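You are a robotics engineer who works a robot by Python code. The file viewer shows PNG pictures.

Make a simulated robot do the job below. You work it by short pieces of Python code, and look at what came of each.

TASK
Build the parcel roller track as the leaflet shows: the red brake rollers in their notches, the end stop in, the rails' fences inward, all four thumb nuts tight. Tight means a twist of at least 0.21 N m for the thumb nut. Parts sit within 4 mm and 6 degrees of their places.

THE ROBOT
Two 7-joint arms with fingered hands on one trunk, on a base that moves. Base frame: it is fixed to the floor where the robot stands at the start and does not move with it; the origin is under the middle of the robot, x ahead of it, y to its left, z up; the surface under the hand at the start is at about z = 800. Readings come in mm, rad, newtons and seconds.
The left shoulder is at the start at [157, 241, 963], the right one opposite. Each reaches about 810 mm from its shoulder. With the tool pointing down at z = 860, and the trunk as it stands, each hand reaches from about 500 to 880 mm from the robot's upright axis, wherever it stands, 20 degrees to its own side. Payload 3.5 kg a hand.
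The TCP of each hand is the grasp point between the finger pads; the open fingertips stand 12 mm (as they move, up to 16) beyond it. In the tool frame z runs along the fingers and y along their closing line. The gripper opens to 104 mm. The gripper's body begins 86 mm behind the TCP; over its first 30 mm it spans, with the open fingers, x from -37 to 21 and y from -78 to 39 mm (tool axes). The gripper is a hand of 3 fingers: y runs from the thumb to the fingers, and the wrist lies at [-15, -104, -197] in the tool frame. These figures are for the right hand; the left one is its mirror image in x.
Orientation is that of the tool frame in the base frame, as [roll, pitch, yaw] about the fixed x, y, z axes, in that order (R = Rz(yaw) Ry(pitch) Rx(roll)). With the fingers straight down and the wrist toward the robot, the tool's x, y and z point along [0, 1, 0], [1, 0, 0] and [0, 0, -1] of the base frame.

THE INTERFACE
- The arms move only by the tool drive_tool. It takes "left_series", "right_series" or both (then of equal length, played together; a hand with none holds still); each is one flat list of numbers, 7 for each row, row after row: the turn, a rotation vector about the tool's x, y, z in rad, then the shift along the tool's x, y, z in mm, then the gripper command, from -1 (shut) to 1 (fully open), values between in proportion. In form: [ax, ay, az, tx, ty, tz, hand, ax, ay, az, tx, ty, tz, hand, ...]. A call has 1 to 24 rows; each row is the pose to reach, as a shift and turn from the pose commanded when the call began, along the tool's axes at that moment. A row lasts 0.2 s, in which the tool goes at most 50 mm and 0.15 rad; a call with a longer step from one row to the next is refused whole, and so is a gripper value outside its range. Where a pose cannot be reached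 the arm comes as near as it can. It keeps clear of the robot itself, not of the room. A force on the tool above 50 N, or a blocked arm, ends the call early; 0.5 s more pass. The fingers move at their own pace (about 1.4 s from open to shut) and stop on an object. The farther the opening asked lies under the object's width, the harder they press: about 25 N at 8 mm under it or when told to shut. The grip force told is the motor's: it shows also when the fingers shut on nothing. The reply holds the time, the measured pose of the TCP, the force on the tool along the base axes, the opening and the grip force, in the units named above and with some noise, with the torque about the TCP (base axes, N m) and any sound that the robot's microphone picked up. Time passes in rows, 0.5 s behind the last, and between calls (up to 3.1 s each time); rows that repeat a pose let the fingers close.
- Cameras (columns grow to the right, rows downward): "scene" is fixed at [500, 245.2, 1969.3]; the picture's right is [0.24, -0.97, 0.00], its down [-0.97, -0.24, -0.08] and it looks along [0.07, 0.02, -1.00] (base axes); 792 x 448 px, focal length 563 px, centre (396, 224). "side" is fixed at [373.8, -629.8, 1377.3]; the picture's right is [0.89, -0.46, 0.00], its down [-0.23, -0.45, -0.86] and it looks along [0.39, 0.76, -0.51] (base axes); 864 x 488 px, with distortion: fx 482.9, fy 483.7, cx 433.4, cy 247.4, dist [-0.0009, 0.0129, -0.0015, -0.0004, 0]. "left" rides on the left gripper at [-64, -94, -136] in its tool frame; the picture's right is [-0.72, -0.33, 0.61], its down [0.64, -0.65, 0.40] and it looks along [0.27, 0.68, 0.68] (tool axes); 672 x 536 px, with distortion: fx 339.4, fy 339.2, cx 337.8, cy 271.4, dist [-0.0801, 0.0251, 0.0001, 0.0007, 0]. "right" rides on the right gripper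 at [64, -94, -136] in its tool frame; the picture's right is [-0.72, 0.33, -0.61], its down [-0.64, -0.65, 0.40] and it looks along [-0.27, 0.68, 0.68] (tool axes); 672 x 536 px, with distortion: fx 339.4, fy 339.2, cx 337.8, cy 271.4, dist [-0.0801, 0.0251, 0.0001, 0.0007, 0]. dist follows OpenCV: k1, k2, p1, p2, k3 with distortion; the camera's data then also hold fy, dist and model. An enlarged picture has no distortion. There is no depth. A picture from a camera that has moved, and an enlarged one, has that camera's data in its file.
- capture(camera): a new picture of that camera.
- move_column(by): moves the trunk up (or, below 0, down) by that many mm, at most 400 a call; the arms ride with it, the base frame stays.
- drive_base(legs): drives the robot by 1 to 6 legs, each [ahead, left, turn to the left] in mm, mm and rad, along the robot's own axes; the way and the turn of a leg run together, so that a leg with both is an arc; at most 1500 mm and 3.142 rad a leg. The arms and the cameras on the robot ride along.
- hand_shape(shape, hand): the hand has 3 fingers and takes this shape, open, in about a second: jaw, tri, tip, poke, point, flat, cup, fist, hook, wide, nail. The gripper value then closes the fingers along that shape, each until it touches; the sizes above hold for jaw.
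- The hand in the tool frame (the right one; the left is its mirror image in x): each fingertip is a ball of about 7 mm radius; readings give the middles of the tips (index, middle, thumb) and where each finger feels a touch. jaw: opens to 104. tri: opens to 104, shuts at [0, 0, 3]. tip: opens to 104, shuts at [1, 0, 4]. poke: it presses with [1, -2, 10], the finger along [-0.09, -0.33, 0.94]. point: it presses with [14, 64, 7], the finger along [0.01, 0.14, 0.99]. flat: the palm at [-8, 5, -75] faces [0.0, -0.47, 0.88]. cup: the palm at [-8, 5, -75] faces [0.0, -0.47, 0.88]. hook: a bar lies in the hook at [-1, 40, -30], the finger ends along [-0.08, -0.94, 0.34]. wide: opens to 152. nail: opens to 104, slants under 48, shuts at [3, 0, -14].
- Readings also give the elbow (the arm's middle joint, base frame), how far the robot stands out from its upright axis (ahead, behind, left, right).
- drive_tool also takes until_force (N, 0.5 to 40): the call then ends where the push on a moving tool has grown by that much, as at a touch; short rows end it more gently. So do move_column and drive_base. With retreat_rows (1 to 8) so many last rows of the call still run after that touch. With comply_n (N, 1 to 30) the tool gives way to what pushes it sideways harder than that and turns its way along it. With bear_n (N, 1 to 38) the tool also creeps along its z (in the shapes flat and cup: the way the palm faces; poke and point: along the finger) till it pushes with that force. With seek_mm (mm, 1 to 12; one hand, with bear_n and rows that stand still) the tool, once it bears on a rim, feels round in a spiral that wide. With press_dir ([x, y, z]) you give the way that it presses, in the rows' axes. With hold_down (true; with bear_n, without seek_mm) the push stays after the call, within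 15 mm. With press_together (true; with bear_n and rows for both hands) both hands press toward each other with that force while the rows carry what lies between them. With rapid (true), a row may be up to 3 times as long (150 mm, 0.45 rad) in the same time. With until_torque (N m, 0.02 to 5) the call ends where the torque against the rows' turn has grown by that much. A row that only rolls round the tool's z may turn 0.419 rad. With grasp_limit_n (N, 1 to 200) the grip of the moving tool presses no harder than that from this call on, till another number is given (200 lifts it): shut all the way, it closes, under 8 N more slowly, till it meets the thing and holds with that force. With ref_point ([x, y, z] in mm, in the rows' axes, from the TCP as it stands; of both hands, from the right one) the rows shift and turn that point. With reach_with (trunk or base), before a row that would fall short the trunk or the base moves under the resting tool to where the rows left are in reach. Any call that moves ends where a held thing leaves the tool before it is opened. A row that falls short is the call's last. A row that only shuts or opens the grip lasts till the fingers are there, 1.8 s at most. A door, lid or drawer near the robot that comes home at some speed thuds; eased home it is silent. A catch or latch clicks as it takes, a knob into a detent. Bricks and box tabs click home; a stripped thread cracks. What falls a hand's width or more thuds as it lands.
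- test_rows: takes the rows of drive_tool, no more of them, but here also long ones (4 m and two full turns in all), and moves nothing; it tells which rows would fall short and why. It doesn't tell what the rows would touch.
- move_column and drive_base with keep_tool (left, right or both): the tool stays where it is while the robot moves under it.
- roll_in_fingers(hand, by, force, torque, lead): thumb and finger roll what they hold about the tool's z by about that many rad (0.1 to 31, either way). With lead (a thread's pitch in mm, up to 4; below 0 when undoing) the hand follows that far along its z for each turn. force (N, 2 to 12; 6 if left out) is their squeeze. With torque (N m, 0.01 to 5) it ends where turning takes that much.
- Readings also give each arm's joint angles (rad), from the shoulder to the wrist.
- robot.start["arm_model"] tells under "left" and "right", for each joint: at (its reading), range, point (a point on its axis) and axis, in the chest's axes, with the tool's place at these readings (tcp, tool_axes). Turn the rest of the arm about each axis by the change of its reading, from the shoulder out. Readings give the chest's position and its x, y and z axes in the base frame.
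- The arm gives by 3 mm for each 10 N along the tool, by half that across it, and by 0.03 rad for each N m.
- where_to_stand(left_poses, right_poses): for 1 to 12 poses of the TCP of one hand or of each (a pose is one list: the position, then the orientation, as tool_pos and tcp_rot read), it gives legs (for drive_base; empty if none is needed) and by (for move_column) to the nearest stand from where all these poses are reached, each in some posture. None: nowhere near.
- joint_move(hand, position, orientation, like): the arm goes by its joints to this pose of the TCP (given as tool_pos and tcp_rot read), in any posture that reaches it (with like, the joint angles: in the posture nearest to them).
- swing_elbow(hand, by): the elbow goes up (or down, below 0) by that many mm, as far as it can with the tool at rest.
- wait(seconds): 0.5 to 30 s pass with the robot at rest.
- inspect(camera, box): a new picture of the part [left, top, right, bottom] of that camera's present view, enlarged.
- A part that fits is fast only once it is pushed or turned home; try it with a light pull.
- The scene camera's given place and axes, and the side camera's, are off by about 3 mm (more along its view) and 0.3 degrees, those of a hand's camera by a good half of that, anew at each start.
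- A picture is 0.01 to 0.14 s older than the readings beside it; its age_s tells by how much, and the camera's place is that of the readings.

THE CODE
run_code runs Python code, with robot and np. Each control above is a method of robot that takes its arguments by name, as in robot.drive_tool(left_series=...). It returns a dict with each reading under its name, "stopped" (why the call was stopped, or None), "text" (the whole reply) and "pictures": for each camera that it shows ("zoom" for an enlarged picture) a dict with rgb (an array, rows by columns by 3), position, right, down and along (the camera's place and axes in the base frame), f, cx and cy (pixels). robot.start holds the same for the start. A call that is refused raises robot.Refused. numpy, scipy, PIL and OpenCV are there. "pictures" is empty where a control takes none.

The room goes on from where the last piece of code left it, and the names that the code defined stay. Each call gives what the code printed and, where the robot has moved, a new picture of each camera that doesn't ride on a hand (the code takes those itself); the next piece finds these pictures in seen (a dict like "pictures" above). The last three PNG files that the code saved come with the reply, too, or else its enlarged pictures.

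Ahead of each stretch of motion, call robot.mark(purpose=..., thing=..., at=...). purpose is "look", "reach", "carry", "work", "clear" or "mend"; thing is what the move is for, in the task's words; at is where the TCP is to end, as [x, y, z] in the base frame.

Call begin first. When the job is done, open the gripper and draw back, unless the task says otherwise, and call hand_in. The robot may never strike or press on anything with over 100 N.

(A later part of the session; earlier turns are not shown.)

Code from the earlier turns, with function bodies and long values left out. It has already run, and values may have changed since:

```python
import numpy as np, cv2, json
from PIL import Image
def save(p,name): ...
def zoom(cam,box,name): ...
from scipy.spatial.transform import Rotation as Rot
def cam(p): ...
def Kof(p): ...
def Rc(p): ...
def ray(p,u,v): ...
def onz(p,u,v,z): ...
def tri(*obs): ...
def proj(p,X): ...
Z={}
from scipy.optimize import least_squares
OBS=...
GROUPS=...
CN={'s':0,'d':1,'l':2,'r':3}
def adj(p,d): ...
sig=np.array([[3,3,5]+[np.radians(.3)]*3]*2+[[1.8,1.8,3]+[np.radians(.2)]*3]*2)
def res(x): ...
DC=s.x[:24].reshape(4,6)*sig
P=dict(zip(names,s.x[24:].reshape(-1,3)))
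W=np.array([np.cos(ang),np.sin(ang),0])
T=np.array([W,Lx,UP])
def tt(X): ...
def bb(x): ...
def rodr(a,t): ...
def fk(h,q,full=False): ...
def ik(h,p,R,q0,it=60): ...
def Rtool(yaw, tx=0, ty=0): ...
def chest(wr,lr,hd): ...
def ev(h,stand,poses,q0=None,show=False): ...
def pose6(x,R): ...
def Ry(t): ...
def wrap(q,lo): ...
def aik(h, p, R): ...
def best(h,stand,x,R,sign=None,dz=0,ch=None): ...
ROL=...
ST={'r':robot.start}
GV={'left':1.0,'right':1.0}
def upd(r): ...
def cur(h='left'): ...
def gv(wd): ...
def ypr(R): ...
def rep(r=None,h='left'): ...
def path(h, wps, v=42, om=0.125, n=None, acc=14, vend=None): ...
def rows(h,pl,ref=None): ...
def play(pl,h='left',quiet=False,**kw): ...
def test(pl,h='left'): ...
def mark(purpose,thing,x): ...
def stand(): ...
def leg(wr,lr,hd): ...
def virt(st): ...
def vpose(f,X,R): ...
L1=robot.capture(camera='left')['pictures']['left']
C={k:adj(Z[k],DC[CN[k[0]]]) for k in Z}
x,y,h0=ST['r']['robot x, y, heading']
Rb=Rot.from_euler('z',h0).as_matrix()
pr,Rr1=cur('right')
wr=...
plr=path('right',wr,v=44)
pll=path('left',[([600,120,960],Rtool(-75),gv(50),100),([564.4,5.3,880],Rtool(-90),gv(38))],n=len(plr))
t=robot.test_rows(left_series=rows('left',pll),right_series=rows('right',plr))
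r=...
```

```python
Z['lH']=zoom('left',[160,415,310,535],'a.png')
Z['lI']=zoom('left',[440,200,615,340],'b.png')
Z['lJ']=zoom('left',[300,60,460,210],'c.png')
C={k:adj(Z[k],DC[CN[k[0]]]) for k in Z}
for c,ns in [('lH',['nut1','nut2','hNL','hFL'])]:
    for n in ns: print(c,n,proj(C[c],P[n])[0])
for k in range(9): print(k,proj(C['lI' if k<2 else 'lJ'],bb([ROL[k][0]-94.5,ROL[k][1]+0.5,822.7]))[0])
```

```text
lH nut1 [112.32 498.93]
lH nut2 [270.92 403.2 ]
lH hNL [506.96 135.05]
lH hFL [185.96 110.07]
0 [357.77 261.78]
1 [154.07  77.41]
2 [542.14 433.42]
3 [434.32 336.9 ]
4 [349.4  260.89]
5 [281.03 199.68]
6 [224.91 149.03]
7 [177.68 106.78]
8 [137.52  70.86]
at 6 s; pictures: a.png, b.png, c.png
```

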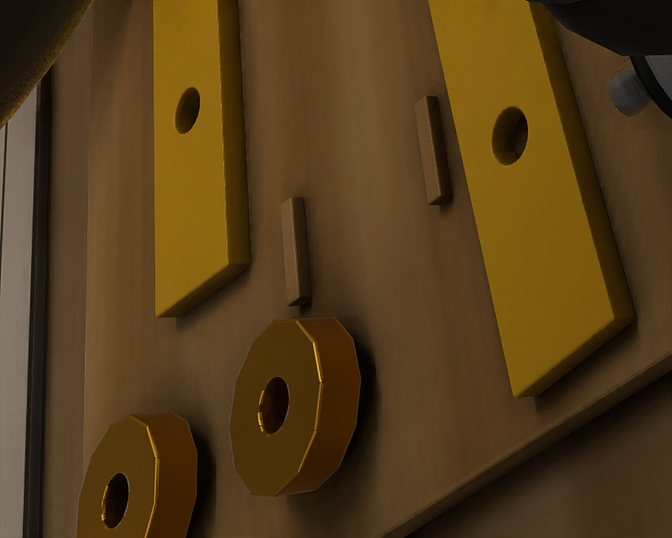

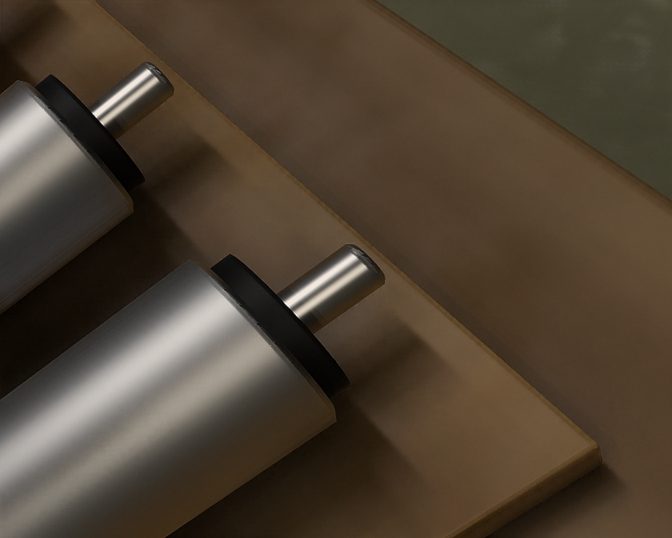

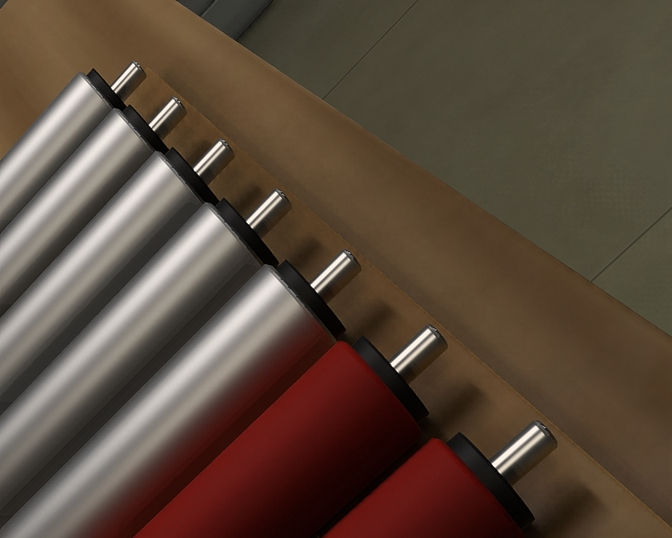

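```python
for n,o in [('nut1',('lH',116,501)),('nut2',('lH',274,405)),('hNL',('lH',510,135)),('hFL',('lH',188,110))]: OBS[n].append(o)
OBS['a0']=[('sI',132,368),('lI',367,262)]
OBS['a1']=[('sI',283,358),('dH',65,146),('lI',161,77)]
OBS['a2']=[('sI',433,348),('dH',154,226),('lJ',547,433)]
OBS['a3']=[('sI',584,338),('dH',254,311),('lJ',439,335)]
OBS['a4']=[('sI',736,327),('dH',358,403),('lJ',353,259)]
OBS['a5']=[('sJ',229,348),('dI',84,71),('lJ',284,198)]
OBS['a6']=[('sJ',379,338),('dI',207,178),('lJ',228,147)]
OBS['a8']=[('sJ',682,318),('dI',492,426),('lJ',140,69)]
OBS['bNL']=[('sI',30,385),('lI',598,446)]
GROUPS[5].append('bNL');GROUPS.append(['a0','a1','a2','a3','a4','a5','a6','a8'])
from scipy.sparse import lil_matrix
def BA(show=True):
    global DC,P,C,DV
    names=list(OBS)
    used=sorted({c for n in names for c,_,_ in OBS[n]})
    key=lambda c:(c[0],)+tuple(np.round(Z[c]['position'],0))
    views=sorted({key(c) for c in used if c[0] in 'lr'});nv=len(views)
    X0=np.array([tri(*[(Z[c],u,v) for c,u,v in OBS[n]])[0] for n in names])
    sv=np.array([.35]*3+[.0012]*3);o=24+6*nv
    def cams(x):
        D=x[:24].reshape(4,6)*sig;V=x[24:o].reshape(-1,6)*sv
        return {k:adj(Z[k],D[CN[k[0]]]+(V[views.index(key(k))] if key(k) in views else 0)) for k in used}
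    byc={c:[(i,u,v) for i,n in enumerate(names) for cc,u,v in OBS[n] if cc==c] for c in used}
    def res(x):
        X=x[o:].reshape(-1,3);r=[x[:o]];Cc=cams(x)
        for c in used:
            a=np.array(byc[c]);r.append(((proj(Cc[c],X[a[:,0].astype(int)])-a[:,1:])/1.2).ravel())
        for g in GROUPS:
            z=np.array([X[names.index(n),2] for n in g]); r.append((z-z.mean())/0.3)
        return np.concatenate(r)
    s=least_squares(res,np.r_[np.zeros(o),X0.ravel()],loss='soft_l1',max_nfev=25)
    DC=s.x[:24].reshape(4,6)*sig;P=dict(zip(names,s.x[o:].reshape(-1,3)));Cc=cams(s.x)
    C={k:Cc.get(k) or adj(Z[k],DC[CN[k[0]]]) for k in Z}
    sd=np.sqrt(np.diag(np.linalg.inv(s.jac.T@s.jac)))[o:].reshape(-1,3)
    print(s.x[:o].reshape(-1,6))
    if show:
        for i,n in enumerate(names): print(n,tt(P[n]),sd[i],[round(float(np.linalg.norm(proj(C[c],P[n])[0]-[u,v])),1) for c,u,v in OBS[n]])
BA()
def cz(cam_,box,name=None):
    p=robot.inspect(camera=cam_,box=[int(b) for b in box])['pictures']['zoom']
    if name: save(p,name)
    return adj(p,DC[CN[{'scene':'s','side':'d','left':'l','right':'r'}[cam_]]])
def tips(h='left'):
    p,R=cur(h);return np.array([p+R@np.array(t) for t in ST['r'][h+'_fingertips']])
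def draw(p,pts,name,rad=None,col=(0,255,0),lines=None):
    im=np.ascontiguousarray(np.asarray(p['rgb']).astype(np.uint8)).copy()
    for X in np.atleast_2d(pts):
        u,v=proj(p,X)[0]
        if not(-2000<u<3000 and -2000<v<3000): continue
        cv2.circle(im,(int(round(u*16)),int(round(v*16))),24,col,-1,cv2.LINE_AA,4)
        if rad: cv2.circle(im,(int(round(u*16)),int(round(v*16))),int(16*rad*p['f']/((X-p['position'])@p['along'])),col,1,cv2.LINE_AA,4)
    for ln in lines or []:
        cv2.polylines(im,[np.round(proj(p,ln)*16).astype(np.int32)],False,col,1,cv2.LINE_AA,4)
    Image.fromarray(im).save(name)
draw(cz('side',[275,205,395,285]),tips(),'a.png',7)
draw(cz('scene',[400,215,500,285]),tips(),'b.png',7)
draw(cz('left',[270,240,430,420]),tips(),'c.png',7)
```

```text
[[-0.21  0.72  0.76 -0.78 -0.29  0.24]
 [-0.25 -0.03 -0.06 -0.3   0.62 -0.69]
 [-0.71  0.52  0.96  0.31 -0.36 -0.17]
 [ 0.2   0.18 -0.95  0.   -0.31 -0.42]
 [ 0.09 -0.26 -0.29  0.7   0.26 -0.38]
 [ 0.04  0.36  0.45 -0.96 -0.25  0.16]
 [-0.25  0.   -0.05  0.22 -0.13  0.14]
 [ 0.04  0.04 -0.08  0.   -0.1  -0.13]]
nut1 [809.94  11.06 821.29] [1.21 0.96 2.13] [0.1, 0.7, 0.0, 0.3, 0.7, 0.9, 0.8]
nut2 [759.45  13.83 821.3 ] [1.11 0.9  2.12] [0.2, 0.9, 0.8, 0.5, 0.2, 0.1]
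nut3 [ 726.38 -418.22  821.18] [1.52 1.47 2.12] [0.9, 0.5, 0.5]
nut4 [ 690.11 -419.72  821.15] [1.47 1.46 2.11] [1.1, 0.7, 0.5]
sp1 [757.35 -93.97 818.99] [1.19 0.98 2.14] [0.5, 0.2, 0.7, 0.2]
sp2 [ 752.23 -163.34  818.93] [1.25 1.05 2.14] [0.4, 0.3, 0.9, 0.6]
sp3 [ 755.28 -253.74  818.85] [1.35 1.18 2.14] [1.3, 0.7, 0.2, 0.7]
sp4 [ 755.01 -314.84  818.93] [1.42 1.28 2.13] [0.8, 0.4, 0.5, 0.6]
hFL [794.44 -59.56 812.89] [1.24 0.99 2.14] [0.8, 0.5, 0.6, 0.1, 0.5]
hFR [ 790.4  -381.52  812.65] [1.56 1.43 2.14] [0.2, 0.8, 0.7, 1.0]
hNL [696.4   -5.94 813.02] [1.03 0.83 2.14] [1.2, 0.1, 0.8, 0.5]
hNR [ 718.43 -327.17  812.84] [1.38 1.28 2.13] [0.7, 0.7, 0.1, 0.2]
FL [943.2  464.82 892.31] [1.47 1.46 2.14] [0.5, 0.4, 0.6]
FR [943.01 142.45 892.28] [1.43 1.15 2.12] [0.7, 1.0, 0.9, 0.7]
NL [751.14 464.64 892.25] [1.12 1.15 2.13] [0.4, 1.4, 0.3, 0.4]
NR [750.98 142.14 892.38] [1.03 0.86 2.1 ] [1.3, 0.7, 1.1, 0.6]
cNRt [738.35  68.79 858.75] [1.04 0.86 2.11] [0.9, 0.2, 0.9, 0.4]
cNRb [738.54  68.85 803.43] [1.08 0.91 2.21] [0.6, 0.2, 0.6]
cNLt [738.12 537.7  858.73] [1.22 1.35 2.16] [0.4, 0.3]
bFL [844.55  38.19 806.14] [1.27 1.02 2.18] [0.5, 0.9, 0.6, 0.5, 0.3]
bFR [ 841.21 -441.26  806.08] [1.76 1.6  2.18] [0.4, 0.4]
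fFL [ 806.08 -106.4   842.43] [1.33 1.07 2.12] [1.1, 2.1, 0.4]
fFR [ 801.71 -335.18  842.61] [1.52 1.35 2.11] [0.2, 1.1, 0.2, 0.7]
fNR [ 703.66 -281.5   842.45] [1.31 1.18 2.1 ] [1.8, 0.9, 1.1, 1.3]
fNL [688.92 -53.23 842.33] [1.05 0.86 2.11] [0.5, 1.1, 0.7]
eR [ 824.89 -295.96  881.52] [1.51 1.29 2.1 ] [0.1, 1.8, 0.2, 0.8]
eL [ 825.87 -107.34  881.34] [1.43 1.18 2.12] [0.6, 0.9]
a0 [470.2    6.92 822.87] [0.68 0.7  2.07] [0.5, 0.2]
a1 [469.82 -44.04 822.9 ] [0.73 0.76 2.06] [0.6, 1.7, 0.5]
a2 [469.38 -94.92 822.85] [0.78 0.83 2.06] [0.3, 0.3, 0.4]
a3 [ 468.97 -146.08  822.87] [0.85 0.92 2.06] [0.5, 1.5, 0.6]
a4 [ 468.6  -197.17  822.91] [0.9  1.   2.06] [0.8, 0.7, 0.0]
a5 [ 468.28 -248.2   822.85] [0.96 1.09 2.06] [0.6, 0.3, 0.3]
a6 [ 467.78 -298.84  822.94] [1.03 1.18 2.06] [0.1, 0.1, 0.1]
a8 [ 466.98 -401.26  822.88] [1.18 1.38 2.07] [0.6, 0.4, 0.6]
bNL [465.52  40.97 806.13] [0.67 0.7  2.2 ] [0.5, 0.2]
at 6 s; pictures: a.png, b.png, c.png
```

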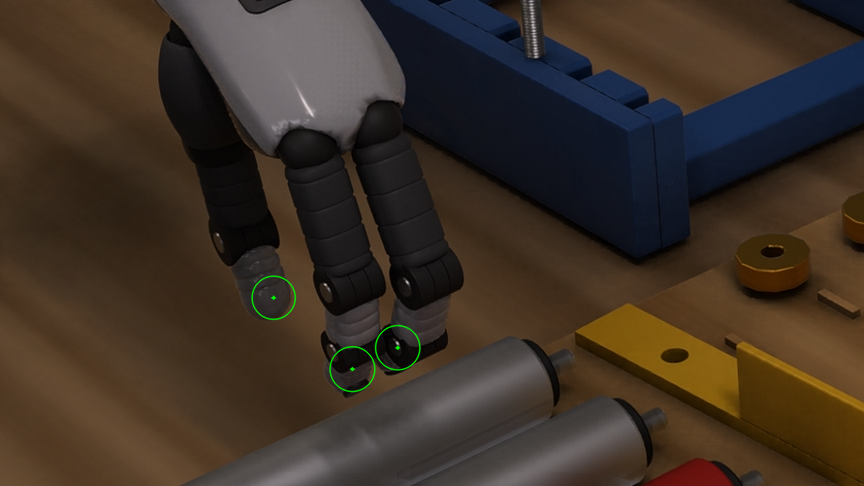

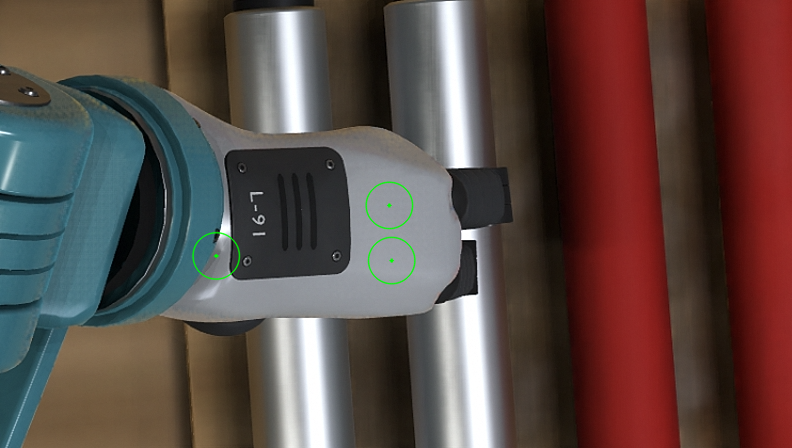

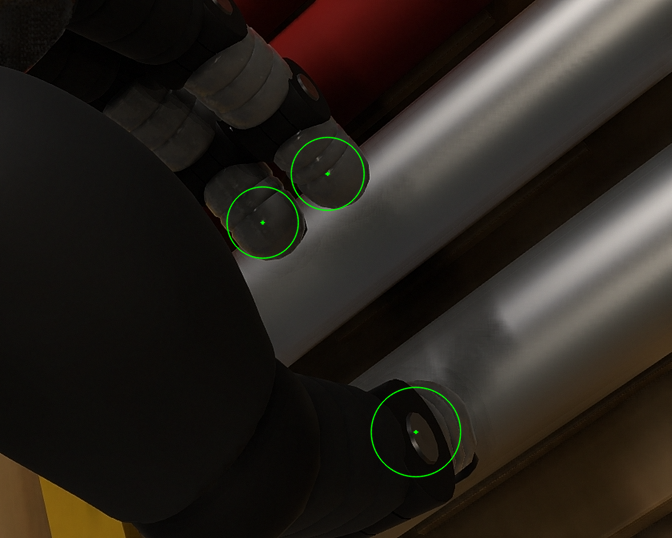

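```python
pa=cz('side',[275,205,395,285]);pc=cz('left',[270,240,430,420]);p,R=cur()
def tl(X): p,R=cur();return R.T@(X-p)
X,e=tri((pa,329,350),(pc,308,86));print('index DIP pin',tl(X),e)
X,e=tri((pa,324,290),(pc,230,5));print('index PIP pin',tl(X),e)
X,e=tri((pa,218,243),(pc,422,438));print('thumb IP pin',tl(X),e)
cz('side',[305,235,355,275],'a.png');cz('left',[285,240,375,335],'b.png');cz('left',[335,345,420,425],'c.png');
```

```text
index DIP pin [-15.97  32.33 -10.67] [0.25, 0.25]
index PIP pin [-18.04  36.32 -34.12] [0.62, 0.62]
thumb IP pin [-10.24 -37.79 -16.94] [0.44, 0.44]
at 6 s; pictures: a.png, b.png, c.png
```

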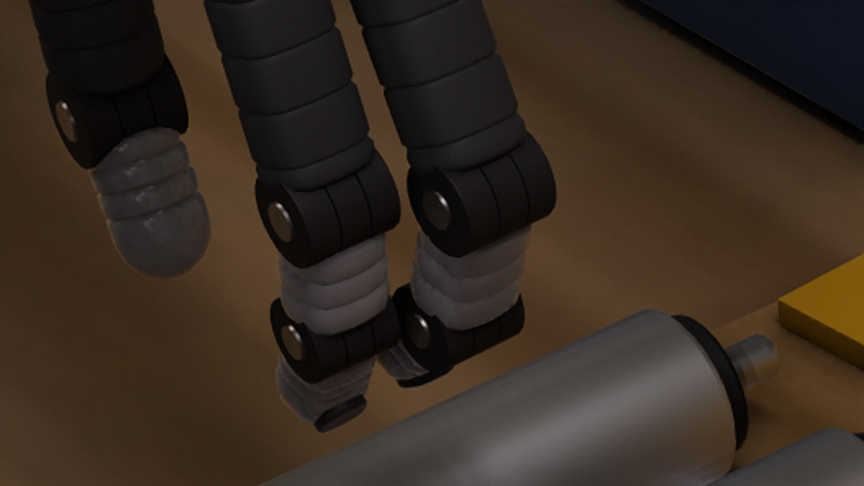

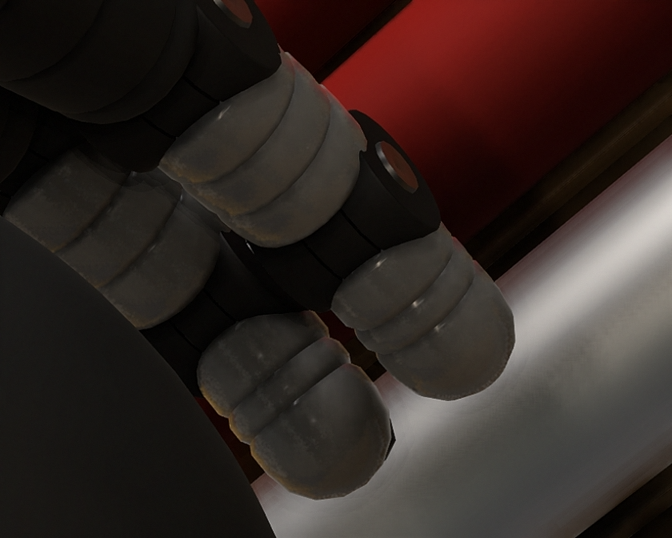

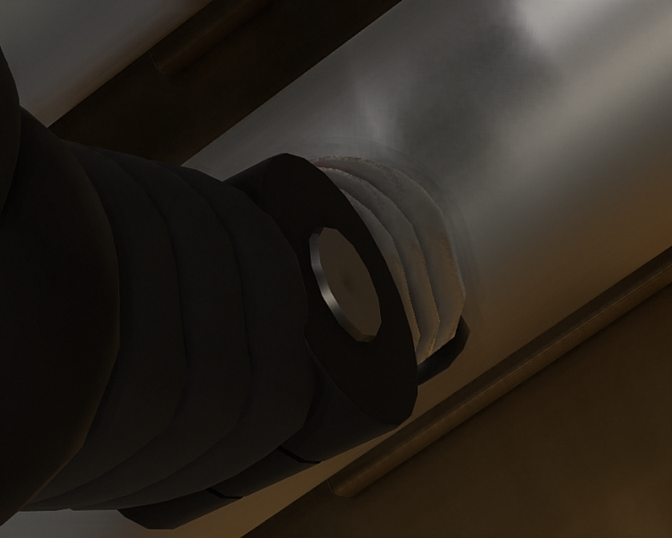

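```python
def onplane(p,u,v,n,d):
    o,r=ray(p,u,v);return o+r*(d-n@o)/(n@r)
ph=cz('side',[305,235,355,275]);p,R=cur()
for nm,u,v,x in [('iDIP',292,342,-16),('iPIP',279,220,-18),('mDIP',418,330,1.5),('mPIP',436,208,1)]: print(nm,tl(onplane(ph,u,v,R[:,0],R[:,0]@p+x)))
im=Image.fromarray(np.clip(np.asarray(Z['lG']['rgb'])*2.5,0,255).astype(np.uint8)).crop((170,160,470,490)).resize((900,990),Image.BICUBIC);im.save('a.png')
pn=cz('side',[380,175,440,215]);Image.fromarray(np.clip(np.asarray(pn['rgb'])*2.5,0,255).astype(np.uint8)).save('b.png')
```

```text
iDIP [-16.    33.2   -9.77]
iPIP [-18.    37.65 -34.49]
mDIP [ 1.5  40.86 -7.65]
mPIP [  1.    50.94 -34.32]
at 6 s; pictures: a.png, b.png
```

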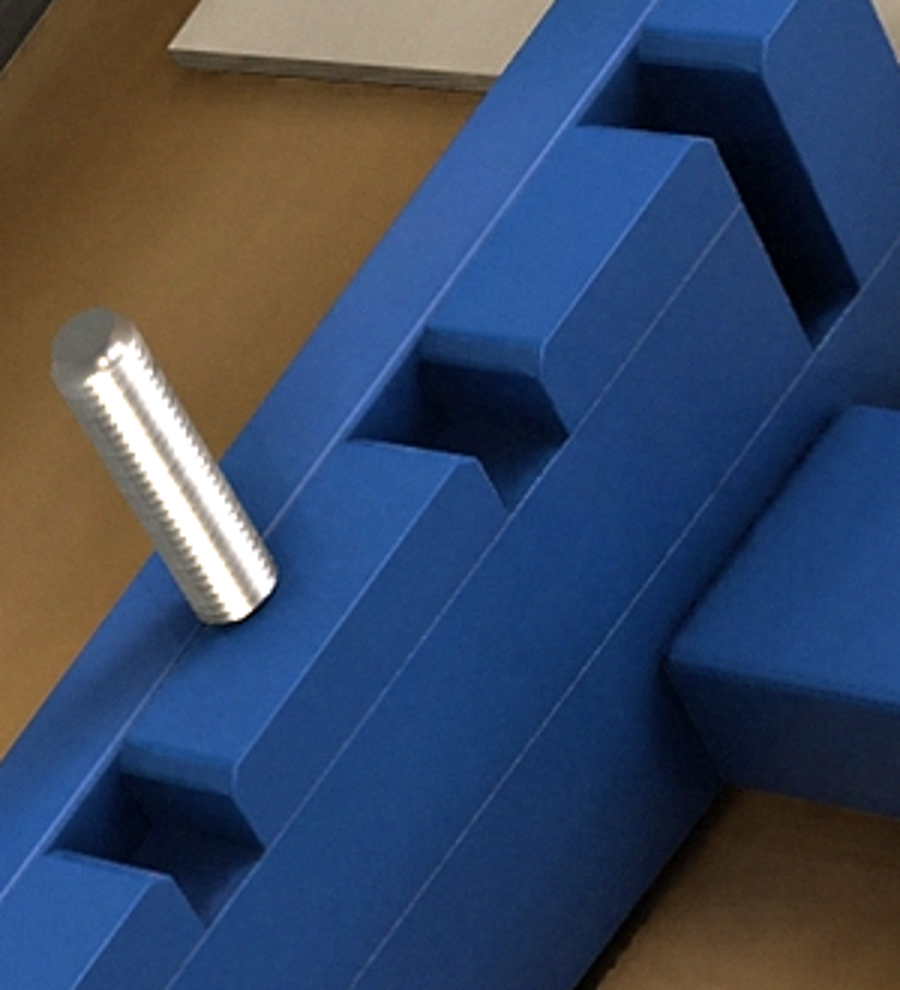

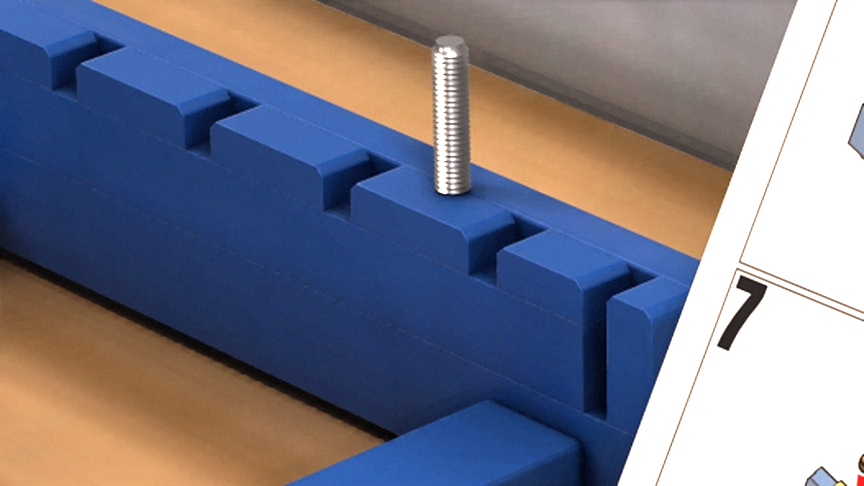

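```python
for u,v in [(543,345),(568,433),(508,514),(470,456),(860,287),(813,350),(765,38),(236,768),(262,848),(205,925)]: print(tt(onplane(C['lG'],170+(u-1)/3,160+(v-1)/3,W,930.1)))
ROL=[[565.0-0.39*k,6.2-51.03*k] for k in range(9)];ZR=822.8;RYAW=-0.42
NOT=[303.4+46*(4-k) for k in range(9)];WC=847.1
HP=np.array([1,0,7.])
def tcp_for(x,R,hp): return np.array(x,float)-T@(R@hp)
Rg=Rtool(-90+RYAW,-10);g=tcp_for([*ROL[0],ZR],Rg,HP);zax=T@Rg[:,2]
mark('reach','first steel roller',g)
pl=path('left',[(g-zax*28,Rg,None,15),(g,Rg)],v=14,om=0.06,acc=6,vend=2.5);test(pl)
r=play(pl,until_force=5);print(g)
draw(cz('left',[290,230,450,420]),tips(),'a.png',7);cz('side',[285,235,365,295],'b.png');
```

```text
[930.1  113.2  859.26]
[930.1  115.08 849.9 ]
[930.1  124.09 849.98]
[930.1  124.62 858.42]
[930.1   82.03 829.81]
[930.1   89.22 829.9 ]
[930.1   80.09 859.5 ]
[930.1  159.31 859.05]
[930.1  161.28 850.16]
[930.1  169.92 850.23]
8 every row is in reach
left fingertips at the last pose, as now bent (base frame): [[536.0, 152.0, 831.0], [553.0, 157.0, 831.0], [527.0, 204.0, 823.0]]
t 8.7 left pos [564.5    8.36 830.7 ] yaw/tilt [-90.77 -10.23   0.06] F [-0.15 -0.48 -0.2 ] M [ 0.02  0.04 -0.01] w 39.3 gf 0.2 stop None
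   q [2.042, 0.553, -1.494, 2.232, 1.304, -0.88, 0.545] elbow [670.23 409.22 987.9 ] tips [[-5.5, 26.0, 4.0], [11.1, 26.6, 3.2], [-0.1, -26.7, 3.3]]
   ["left joints allow a turn about the tool's z of: [3.491, -3.142]"]
[564.01   7.42 829.69]
at 9 s; pictures: scene, side, a.png, b.png
```

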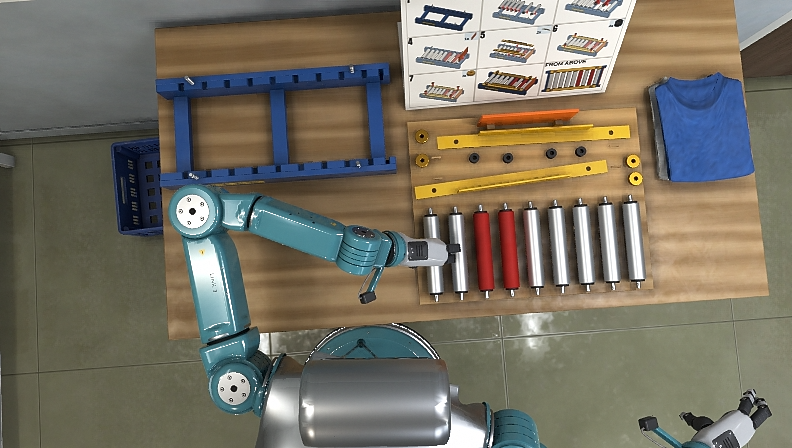

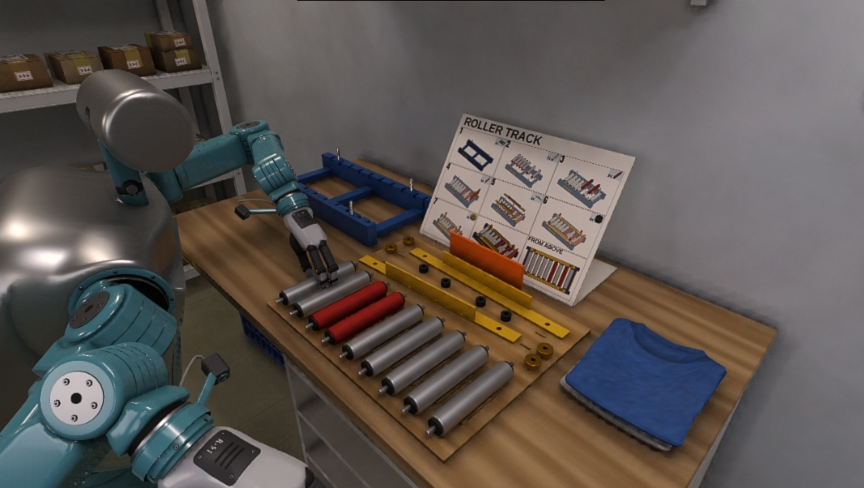

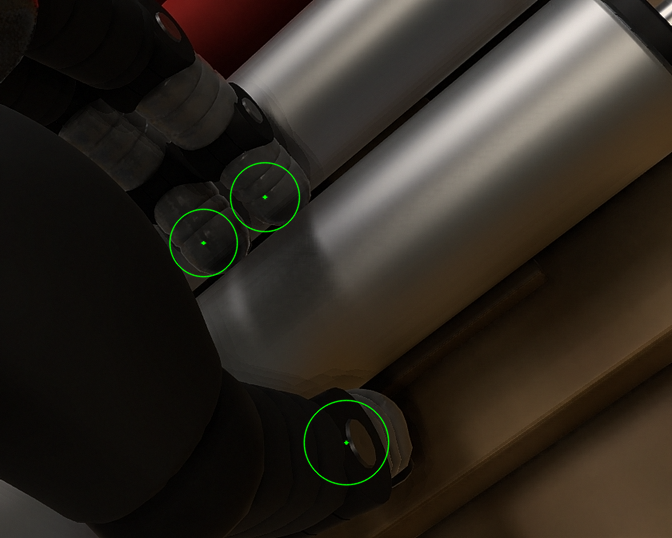

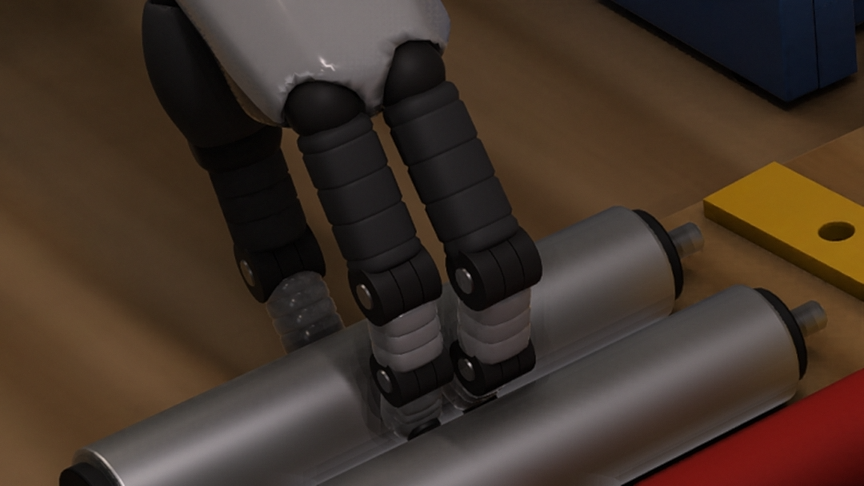

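```python
p,R=cur()
r=play([(bb(g),Rg,GV['left']),(bb(g),Rg,-1.0)],grasp_limit_n=12)
print(r['text'])
```

```text
t 10.0 left pos [563.26   6.13 828.  ] yaw/tilt [-90.19  -9.77  -0.  ] F [ 0.12 -1.93  0.  ] M [-0.02  0.01  0.02] w 27.7 gf 12.0 stop None
   q [2.046, 0.541, -1.496, 2.229, 1.299, -0.892, 0.56] elbow [669.67 405.83 989.3 ] tips [[-6.5, 20.2, 4.5], [11.5, 20.9, 4.3], [-0.1, -19.7, 2.8]]
   ['left_touch: [[-5.7, 14.8, 5.2], [10.8, 15.1, 3.9], [-0.5, -16.5, 4.0]]', "left joints allow a turn about the tool's z of: [3.491, -3.142]"]
time: 10.0
left_tool_pos: [534.5, 177.8, 828.0]
left_tcp_rot: [2.971, 0.0, 0.307]
left_ft_force: [0.7, -1.8, 0.0]
left_wrist_torque: [-0.02, 0.0, 0.02]
left_grip_width: 27.7
left_finger_force: 12.0
left_shape: jaw
left_fingertips: [[-6.5, 20.2, 4.5], [11.5, 20.9, 4.3], [-0.1, -19.7, 2.8]]
left_touch: [[-5.7, 14.8, 5.2], [10.8, 15.1, 3.9], [-0.5, -16.5, 4.0]]
left_joint angles: [2.046, 0.541, -1.496, 2.229, 1.299, -0.892, 0.56]
left_elbow: [513.8, 590.9, 989.3]
right_tool_pos: [386.7, -377.2, 930.0]
right_tcp_rot: [2.74, -0.001, 0.68]
right_ft_force: [-0.2, 0.3, -0.1]
right_wrist_torque: [0.01, -0.03, 0.0]
right_grip_width: 103.8
right_finger_force: 0.2
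right_shape: jaw
right_fingertips: [[5.1, 58.1, 2.9], [-10.8, 59.0, 3.7], [0.4, -59.2, 2.6]]
right_joint angles: [2.456, 2.374, -1.21, 2.433, -2.058, 1.56, -2.449]
right_elbow: [64.3, -249.3, 879.7]
left joints allow a turn about the tool's z of: [3.491, -3.142]
trunk travel left (down, up): [-65.0, 689.0]
robot x, y, heading: [85.1, 220.0, 0.008]
stands out: [495.0, 240.0, 431.0, 661.0]
chest position: [222.8, 219.9, 971.6]
chest axes: [[0.9235, 0.003, -0.3835], [-0.0033, 1.0, 0.0001], [0.3835, 0.0012, 0.9235]]
at 10 s; pictures: scene, side
```

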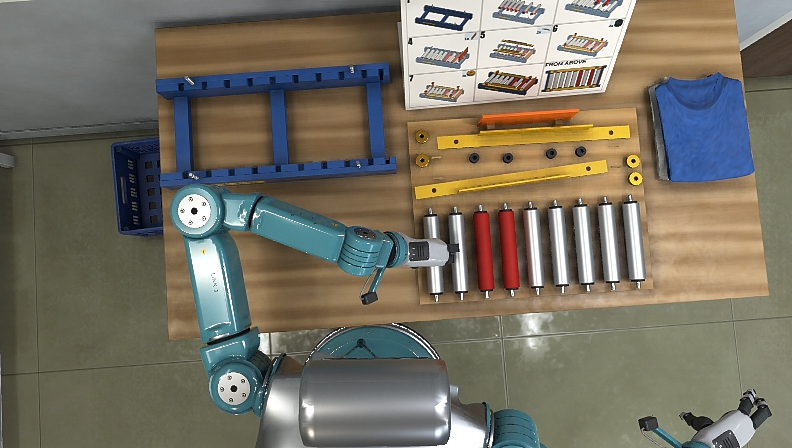

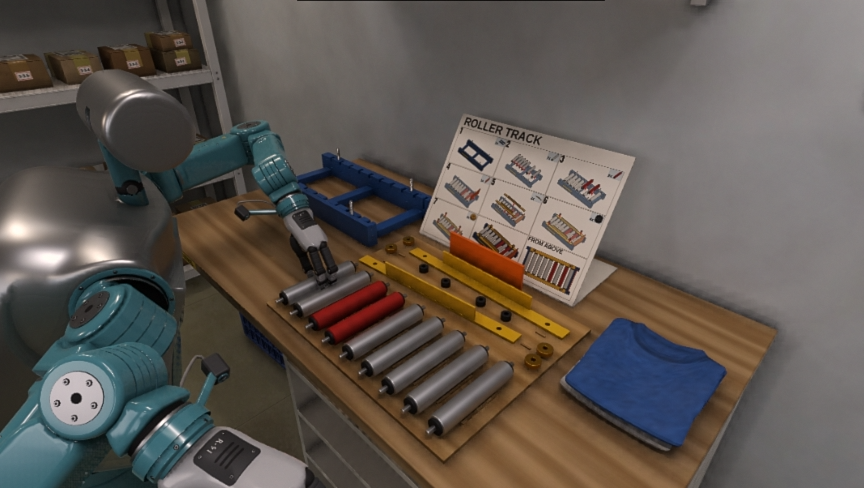

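```python
CMD={'left':(cur()[0]+bb([0.15,0.25,0.4]),Rtool(-90.15,-9.8))}
def meas(h='left'):
    r=ST['r'];return np.array(r[h+'_tool_pos'],float),Rot.from_euler('xyz',r[h+'_tcp_rot']).as_matrix()
def cur(h='left'): return CMD.get(h) or meas(h)
def play(pl,h='left',quiet=False,**kw):
    while pl:
        c,pl=pl[:24],pl[24:]
        r=upd(robot.drive_tool(**{h+'_series':rows(h,c)},**kw));GV[h]=float(c[-1][2]);CMD[h]=c[-1][:2]
        if r['stopped']: CMD[h]=None;break
    if not quiet:
        rep(r,h)
        if CMD[h]: print('   meas-cmd',tt(meas(h)[0]-CMD[h][0]),T@Rot.from_matrix(meas(h)[1]@CMD[h][1].T).as_rotvec(degrees=True))
    return r
def tips(h='left'):
    p,R=meas(h);return np.array([p+R@np.array(t) for t in ST['r'][h+'_fingertips']])
def tl(X): p,R=meas();return R.T@(X-p)
HP0=tl(bb([*ROL[0],ZR]));print(HP0)
Rp=Rtool(-90+0.2,0);hv=tcp_for([WC,NOT[0],874],Rp,HP0)
g=tt(cur()[0])
pl=path('left',[(g+[0,0,85],None,None,55),([700,230,940],Rtool(-90,-4),None,100),(hv+[0,0,58],Rp,None,45),(hv,Rp)],v=42,acc=9,vend=6);test(pl)
mark('carry','steel roller to notch 1',hv-[0,0,20])
r=play(pl)
pA=cz('scene',[140,55,272,130]);pB=cz('scene',[140,130,272,205]);pC=cz('left',[430,200,650,376])
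save(pA,'a.png');save(pB,'b.png');save(pC,'c.png')
```

```text
[ 1.74 -0.96  5.11]
22 every row is in reach
left fingertips at the last pose, as now bent (base frame): [[657.0, 700.0, 875.0], [674.0, 704.0, 875.0], [650.0, 741.0, 876.0]]
t 14.9 left pos [846.19 486.06 879.4 ] yaw/tilt [-90.07  -0.15   0.11] F [-0.22 -0.35 -1.7 ] M [-0.02  0.02  0.02] w 26.1 gf 11.5 stop None
   q [2.047, 1.114, -1.199, 0.853, 1.972, -1.848, -1.347] elbow [598.59 564.4  986.  ] tips [[-4.6, 18.6, 3.4], [11.3, 19.1, 4.2], [0.1, -21.4, 2.9]]
   ['left_touch: [[-5.3, 14.3, 4.6], [10.7, 14.3, 4.6], [0.0, -17.0, 4.3]]', "left joints allow a turn about the tool's z of: [0.175, -3.84]"]
   meas-cmd [ 0.83 -0.37  0.29] [-0.15 -0.11 -0.27]
at 15 s; pictures: scene, side, a.png, b.png, c.png
```

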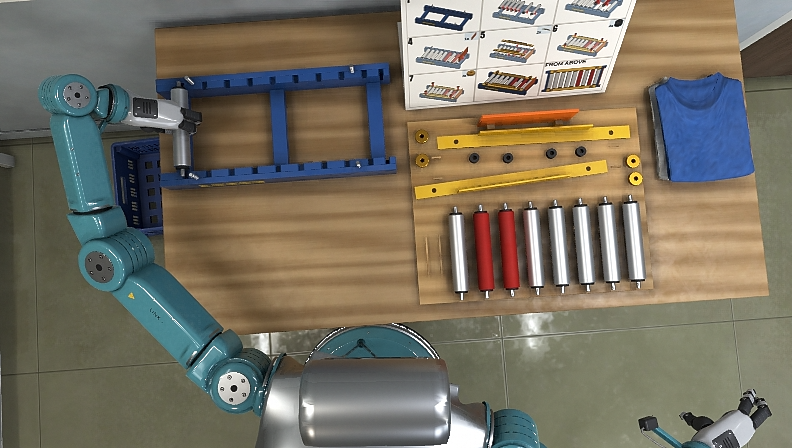

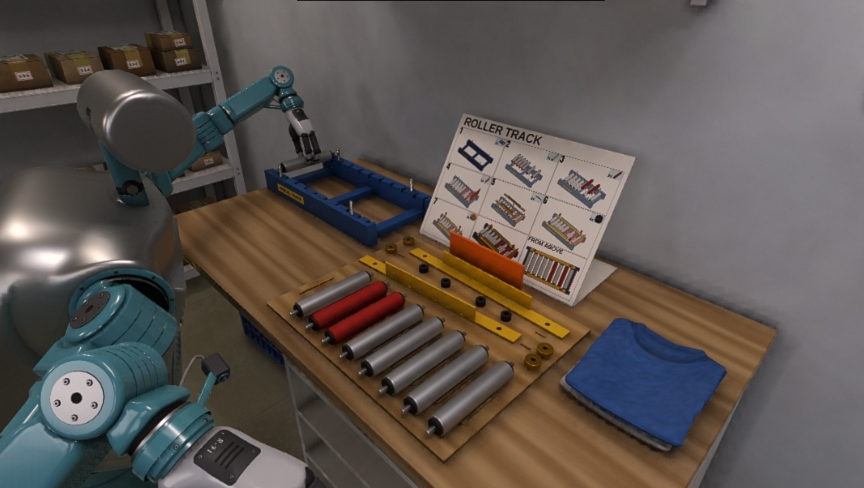

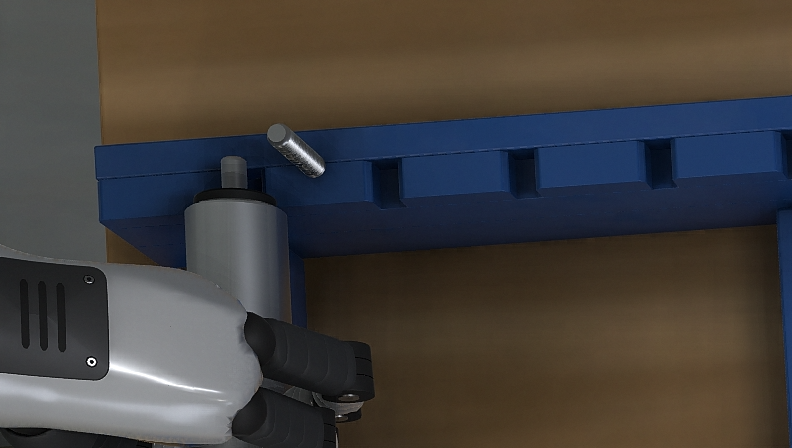

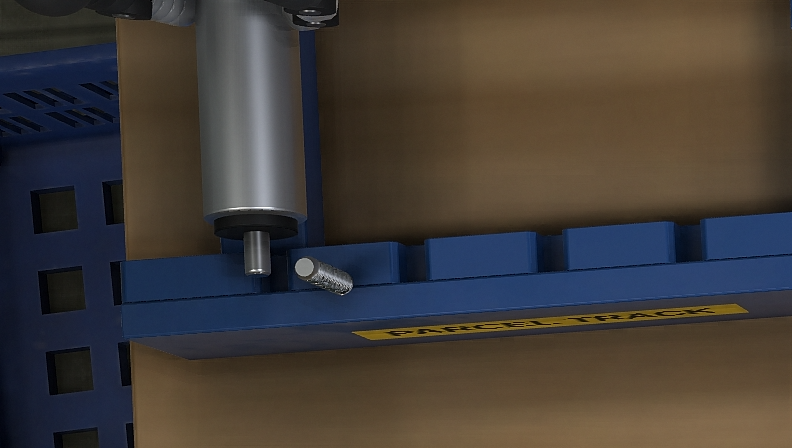

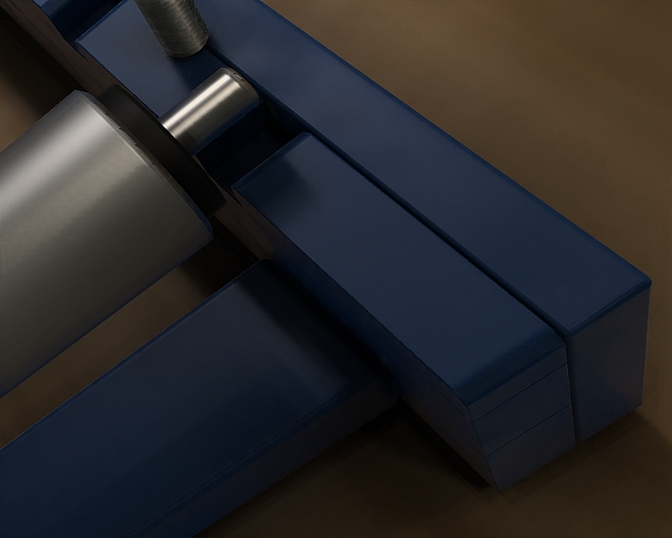

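```python
pD=cz('side',[262,140,350,190]);Image.fromarray(np.clip(np.asarray(pD['rgb'])*1.8,0,255).astype(np.uint8)).save('a.png')
Xn,e=tri((pB,258,273),(pC,243,85));print('near',tt(Xn),e,tl(Xn))
for z in (872,874,876): print(z,tt(onz(pA,233,158,z)),tt(onz(pB,258,273,z)))
print('corner',tt(onz(pC,652,282,858.75)),tt(P['cNLt']),'notch',tt(onz(pC,310,133,858.75)),tt(onz(pC,236,189,858.75)),tt(onz(pC,76,42,858.75)),tt(onz(pC,568,335,858.75)))
```

```text
near [753.51 487.27 872.1 ] [0.51, 0.51] [-92.7   -1.11   7.11]
872 [943.21 486.78 872.  ] [754.01 487.12 872.  ]
874 [942.49 486.04 874.  ] [753.64 486.38 874.  ]
876 [941.76 485.3  876.  ] [753.26 485.64 876.  ]
corner [737.92 538.51 858.75] [738.12 537.7  858.73] notch [749.5  493.71 858.75] [763.38 493.7  858.75] [763.55 447.35 858.75] [748.96 538.44 858.75]
at 15 s; pictures: a.png
```

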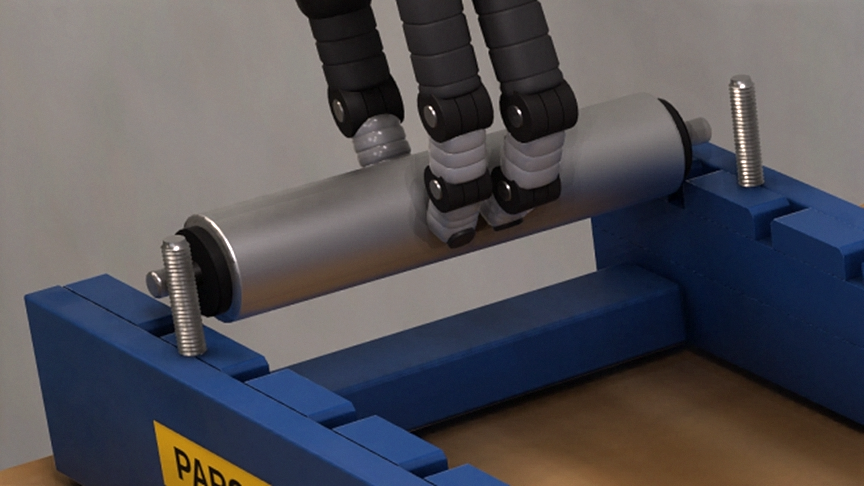

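```python
Xn,e=tri((pB,258,273),(pC,243,85),(pD,154,285));print('near',tt(Xn),e,tl(Xn))
Xf,e=tri((pA,233,158),(pD,705,128));print('far',tt(Xf),e,tl(Xf))
print(tt((Xn+Xf)/2),tl((Xn+Xf)/2))
```

```text
near [753.53 487.28 872.18] [0.5, 0.53, 0.05] [-92.68  -1.11   7.03]
far [943.11 487.1  871.51] [0.3, 0.3] [96.9  -1.18  8.08]
[848.32 487.19 871.84] [ 2.11 -1.15  7.56]
at 15 s; pictures: none, as the robot has not moved
```

```python
g=tt(cur()[0]);d=np.array([-1.2,0.3,0])
pl=path('left',[(g+d+[0,0,-7],None,None,3),(g+d+[0,0,-19.5],None)],v=4,acc=3,vend=1)
r=play(pl,until_force=3.5);print(len(pl))
p,R=meas();print('centre',tt(p+R@np.array([2.1,-1.15,7.56])))
cz('left',[430,200,650,376],'a.png');pD=cz('side',[262,140,350,190]);Image.fromarray(np.clip(np.asarray(pD['rgb'])*1.8,0,255).astype(np.uint8)).save('b.png')
```

```text
t 16.4 left pos [844.24 485.54 860.2 ] yaw/tilt [-90.07  -0.15   0.23] F [-0.    0.32  1.6 ] M [ 0.   -0.03  0.05] w 26.1 gf 12.1 stop None
   q [1.988, 1.143, -1.192, 0.901, 1.99, -1.803, -1.356] elbow [592.64 572.71 976.5 ] tips [[-4.6, 18.6, 3.4], [11.3, 18.3, 2.6], [0.1, -21.4, 2.9]]
   ['left_touch: [[-4.6, 14.2, 5.1], [10.6, 13.4, 4.4], [-0.4, -16.9, 3.6]]', "left joints allow a turn about the tool's z of: [0.349, -3.84]"]
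   meas-cmd [ 0.07 -1.2   0.59] [-0.15 -0.23 -0.27]
6
centre [846.37 486.66 852.65]
at 16 s; pictures: scene, side, a.png, b.png
```

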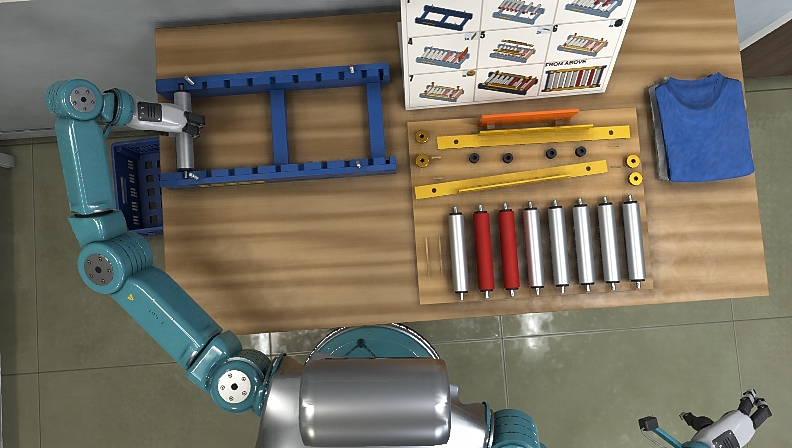

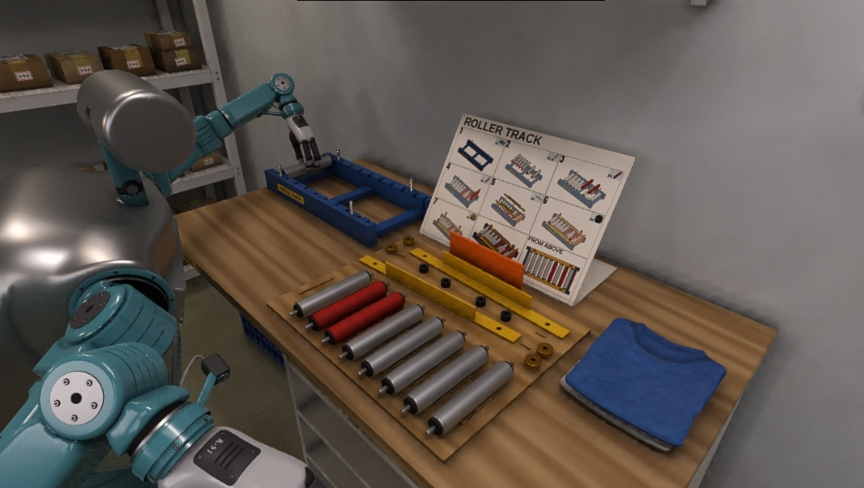

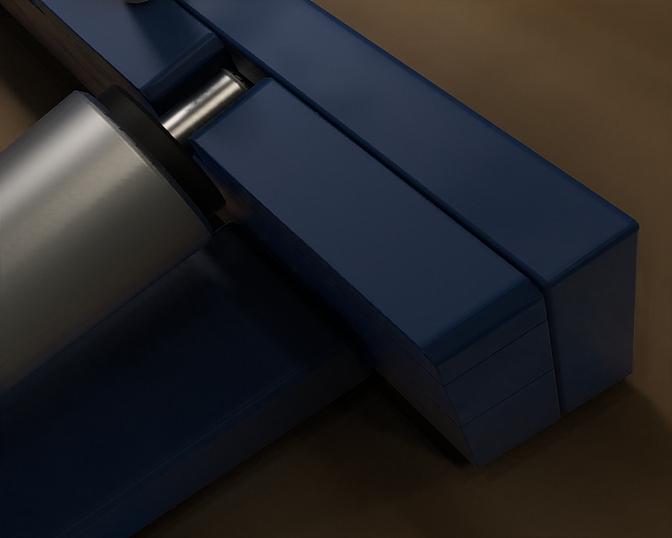

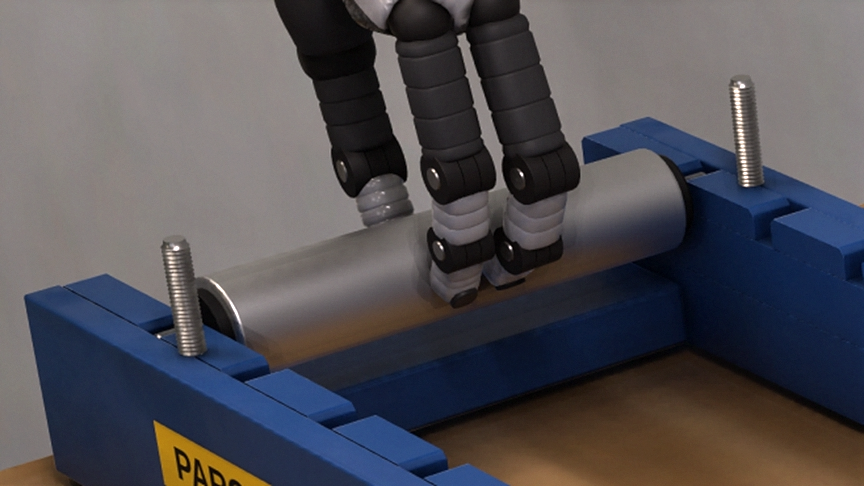

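```python
def release(wd,thing):
    p,R=cur();mark('clear',thing,tt(p));return play([(p,R,gv(wd))],quiet=True)
def fit24(wps,extra=0,**kw):
    k=dict(v=42,acc=10,vend=5);k.update(kw)
    for i in range(12):
        pl=path('left',wps,**k)
        if len(pl)+extra<=24: break
        k['v']=min(k['v']*1.04,48);k['acc']*=1.15;k['vend']*=1.1;k['om']=min(k.get('om',.125)*1.04,.145)
    return pl
def reach_roller(k,tx,thing,hp=(1.5,0,5.8),zt=925):
    Rg=Rtool(-90+RYAW,tx);g=tcp_for([*ROL[k],ZR],Rg,np.array(hp));zax=T@Rg[:,2];c=tt(cur()[0]);z0=T@cur()[1][:,2]
    wps=[(c-z0*(zt+10-c[2]),None,None,45),(g-zax*85,Rg,gv(37),55),(g,Rg)]
    pl=fit24(wps,vend=4);return pl,g
release(37,'steel roller in notch 1')
pl,g=reach_roller(1,-10,'')
test(pl);mark('reach','second steel roller',g)
r=play(pl)
cz('side',[285,235,385,315],'b.png');cz('scene',[140,55,300,200],'a.png');
```

```text
24 every row is in reach
left fingertips at the last pose, as now bent (base frame): [[551.0, 103.0, 830.0], [568.0, 109.0, 830.0], [541.0, 155.0, 822.0]]
t 22.7 left pos [562.82 -43.08 830.1 ] yaw/tilt [-90.34  -9.95  -0.12] F [ 0.27  1.17 -0.2 ] M [-0.02 -0.02  0.  ] w 37.2 gf 0.0 stop None
   q [2.063, 0.375, -1.525, 2.072, 1.281, -0.869, 0.578] elbow [669.03 356.99 992.9 ] tips [[-6.0, 26.0, 3.8], [12.0, 24.1, 4.5], [0.0, -26.8, 2.9]]
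   ["left joints allow a turn about the tool's z of: [3.316, -2.793]"]
   meas-cmd [-0.3   0.73  1.59] [0.05 0.11 0.06]
at 23 s; pictures: scene, side, b.png, a.png
```

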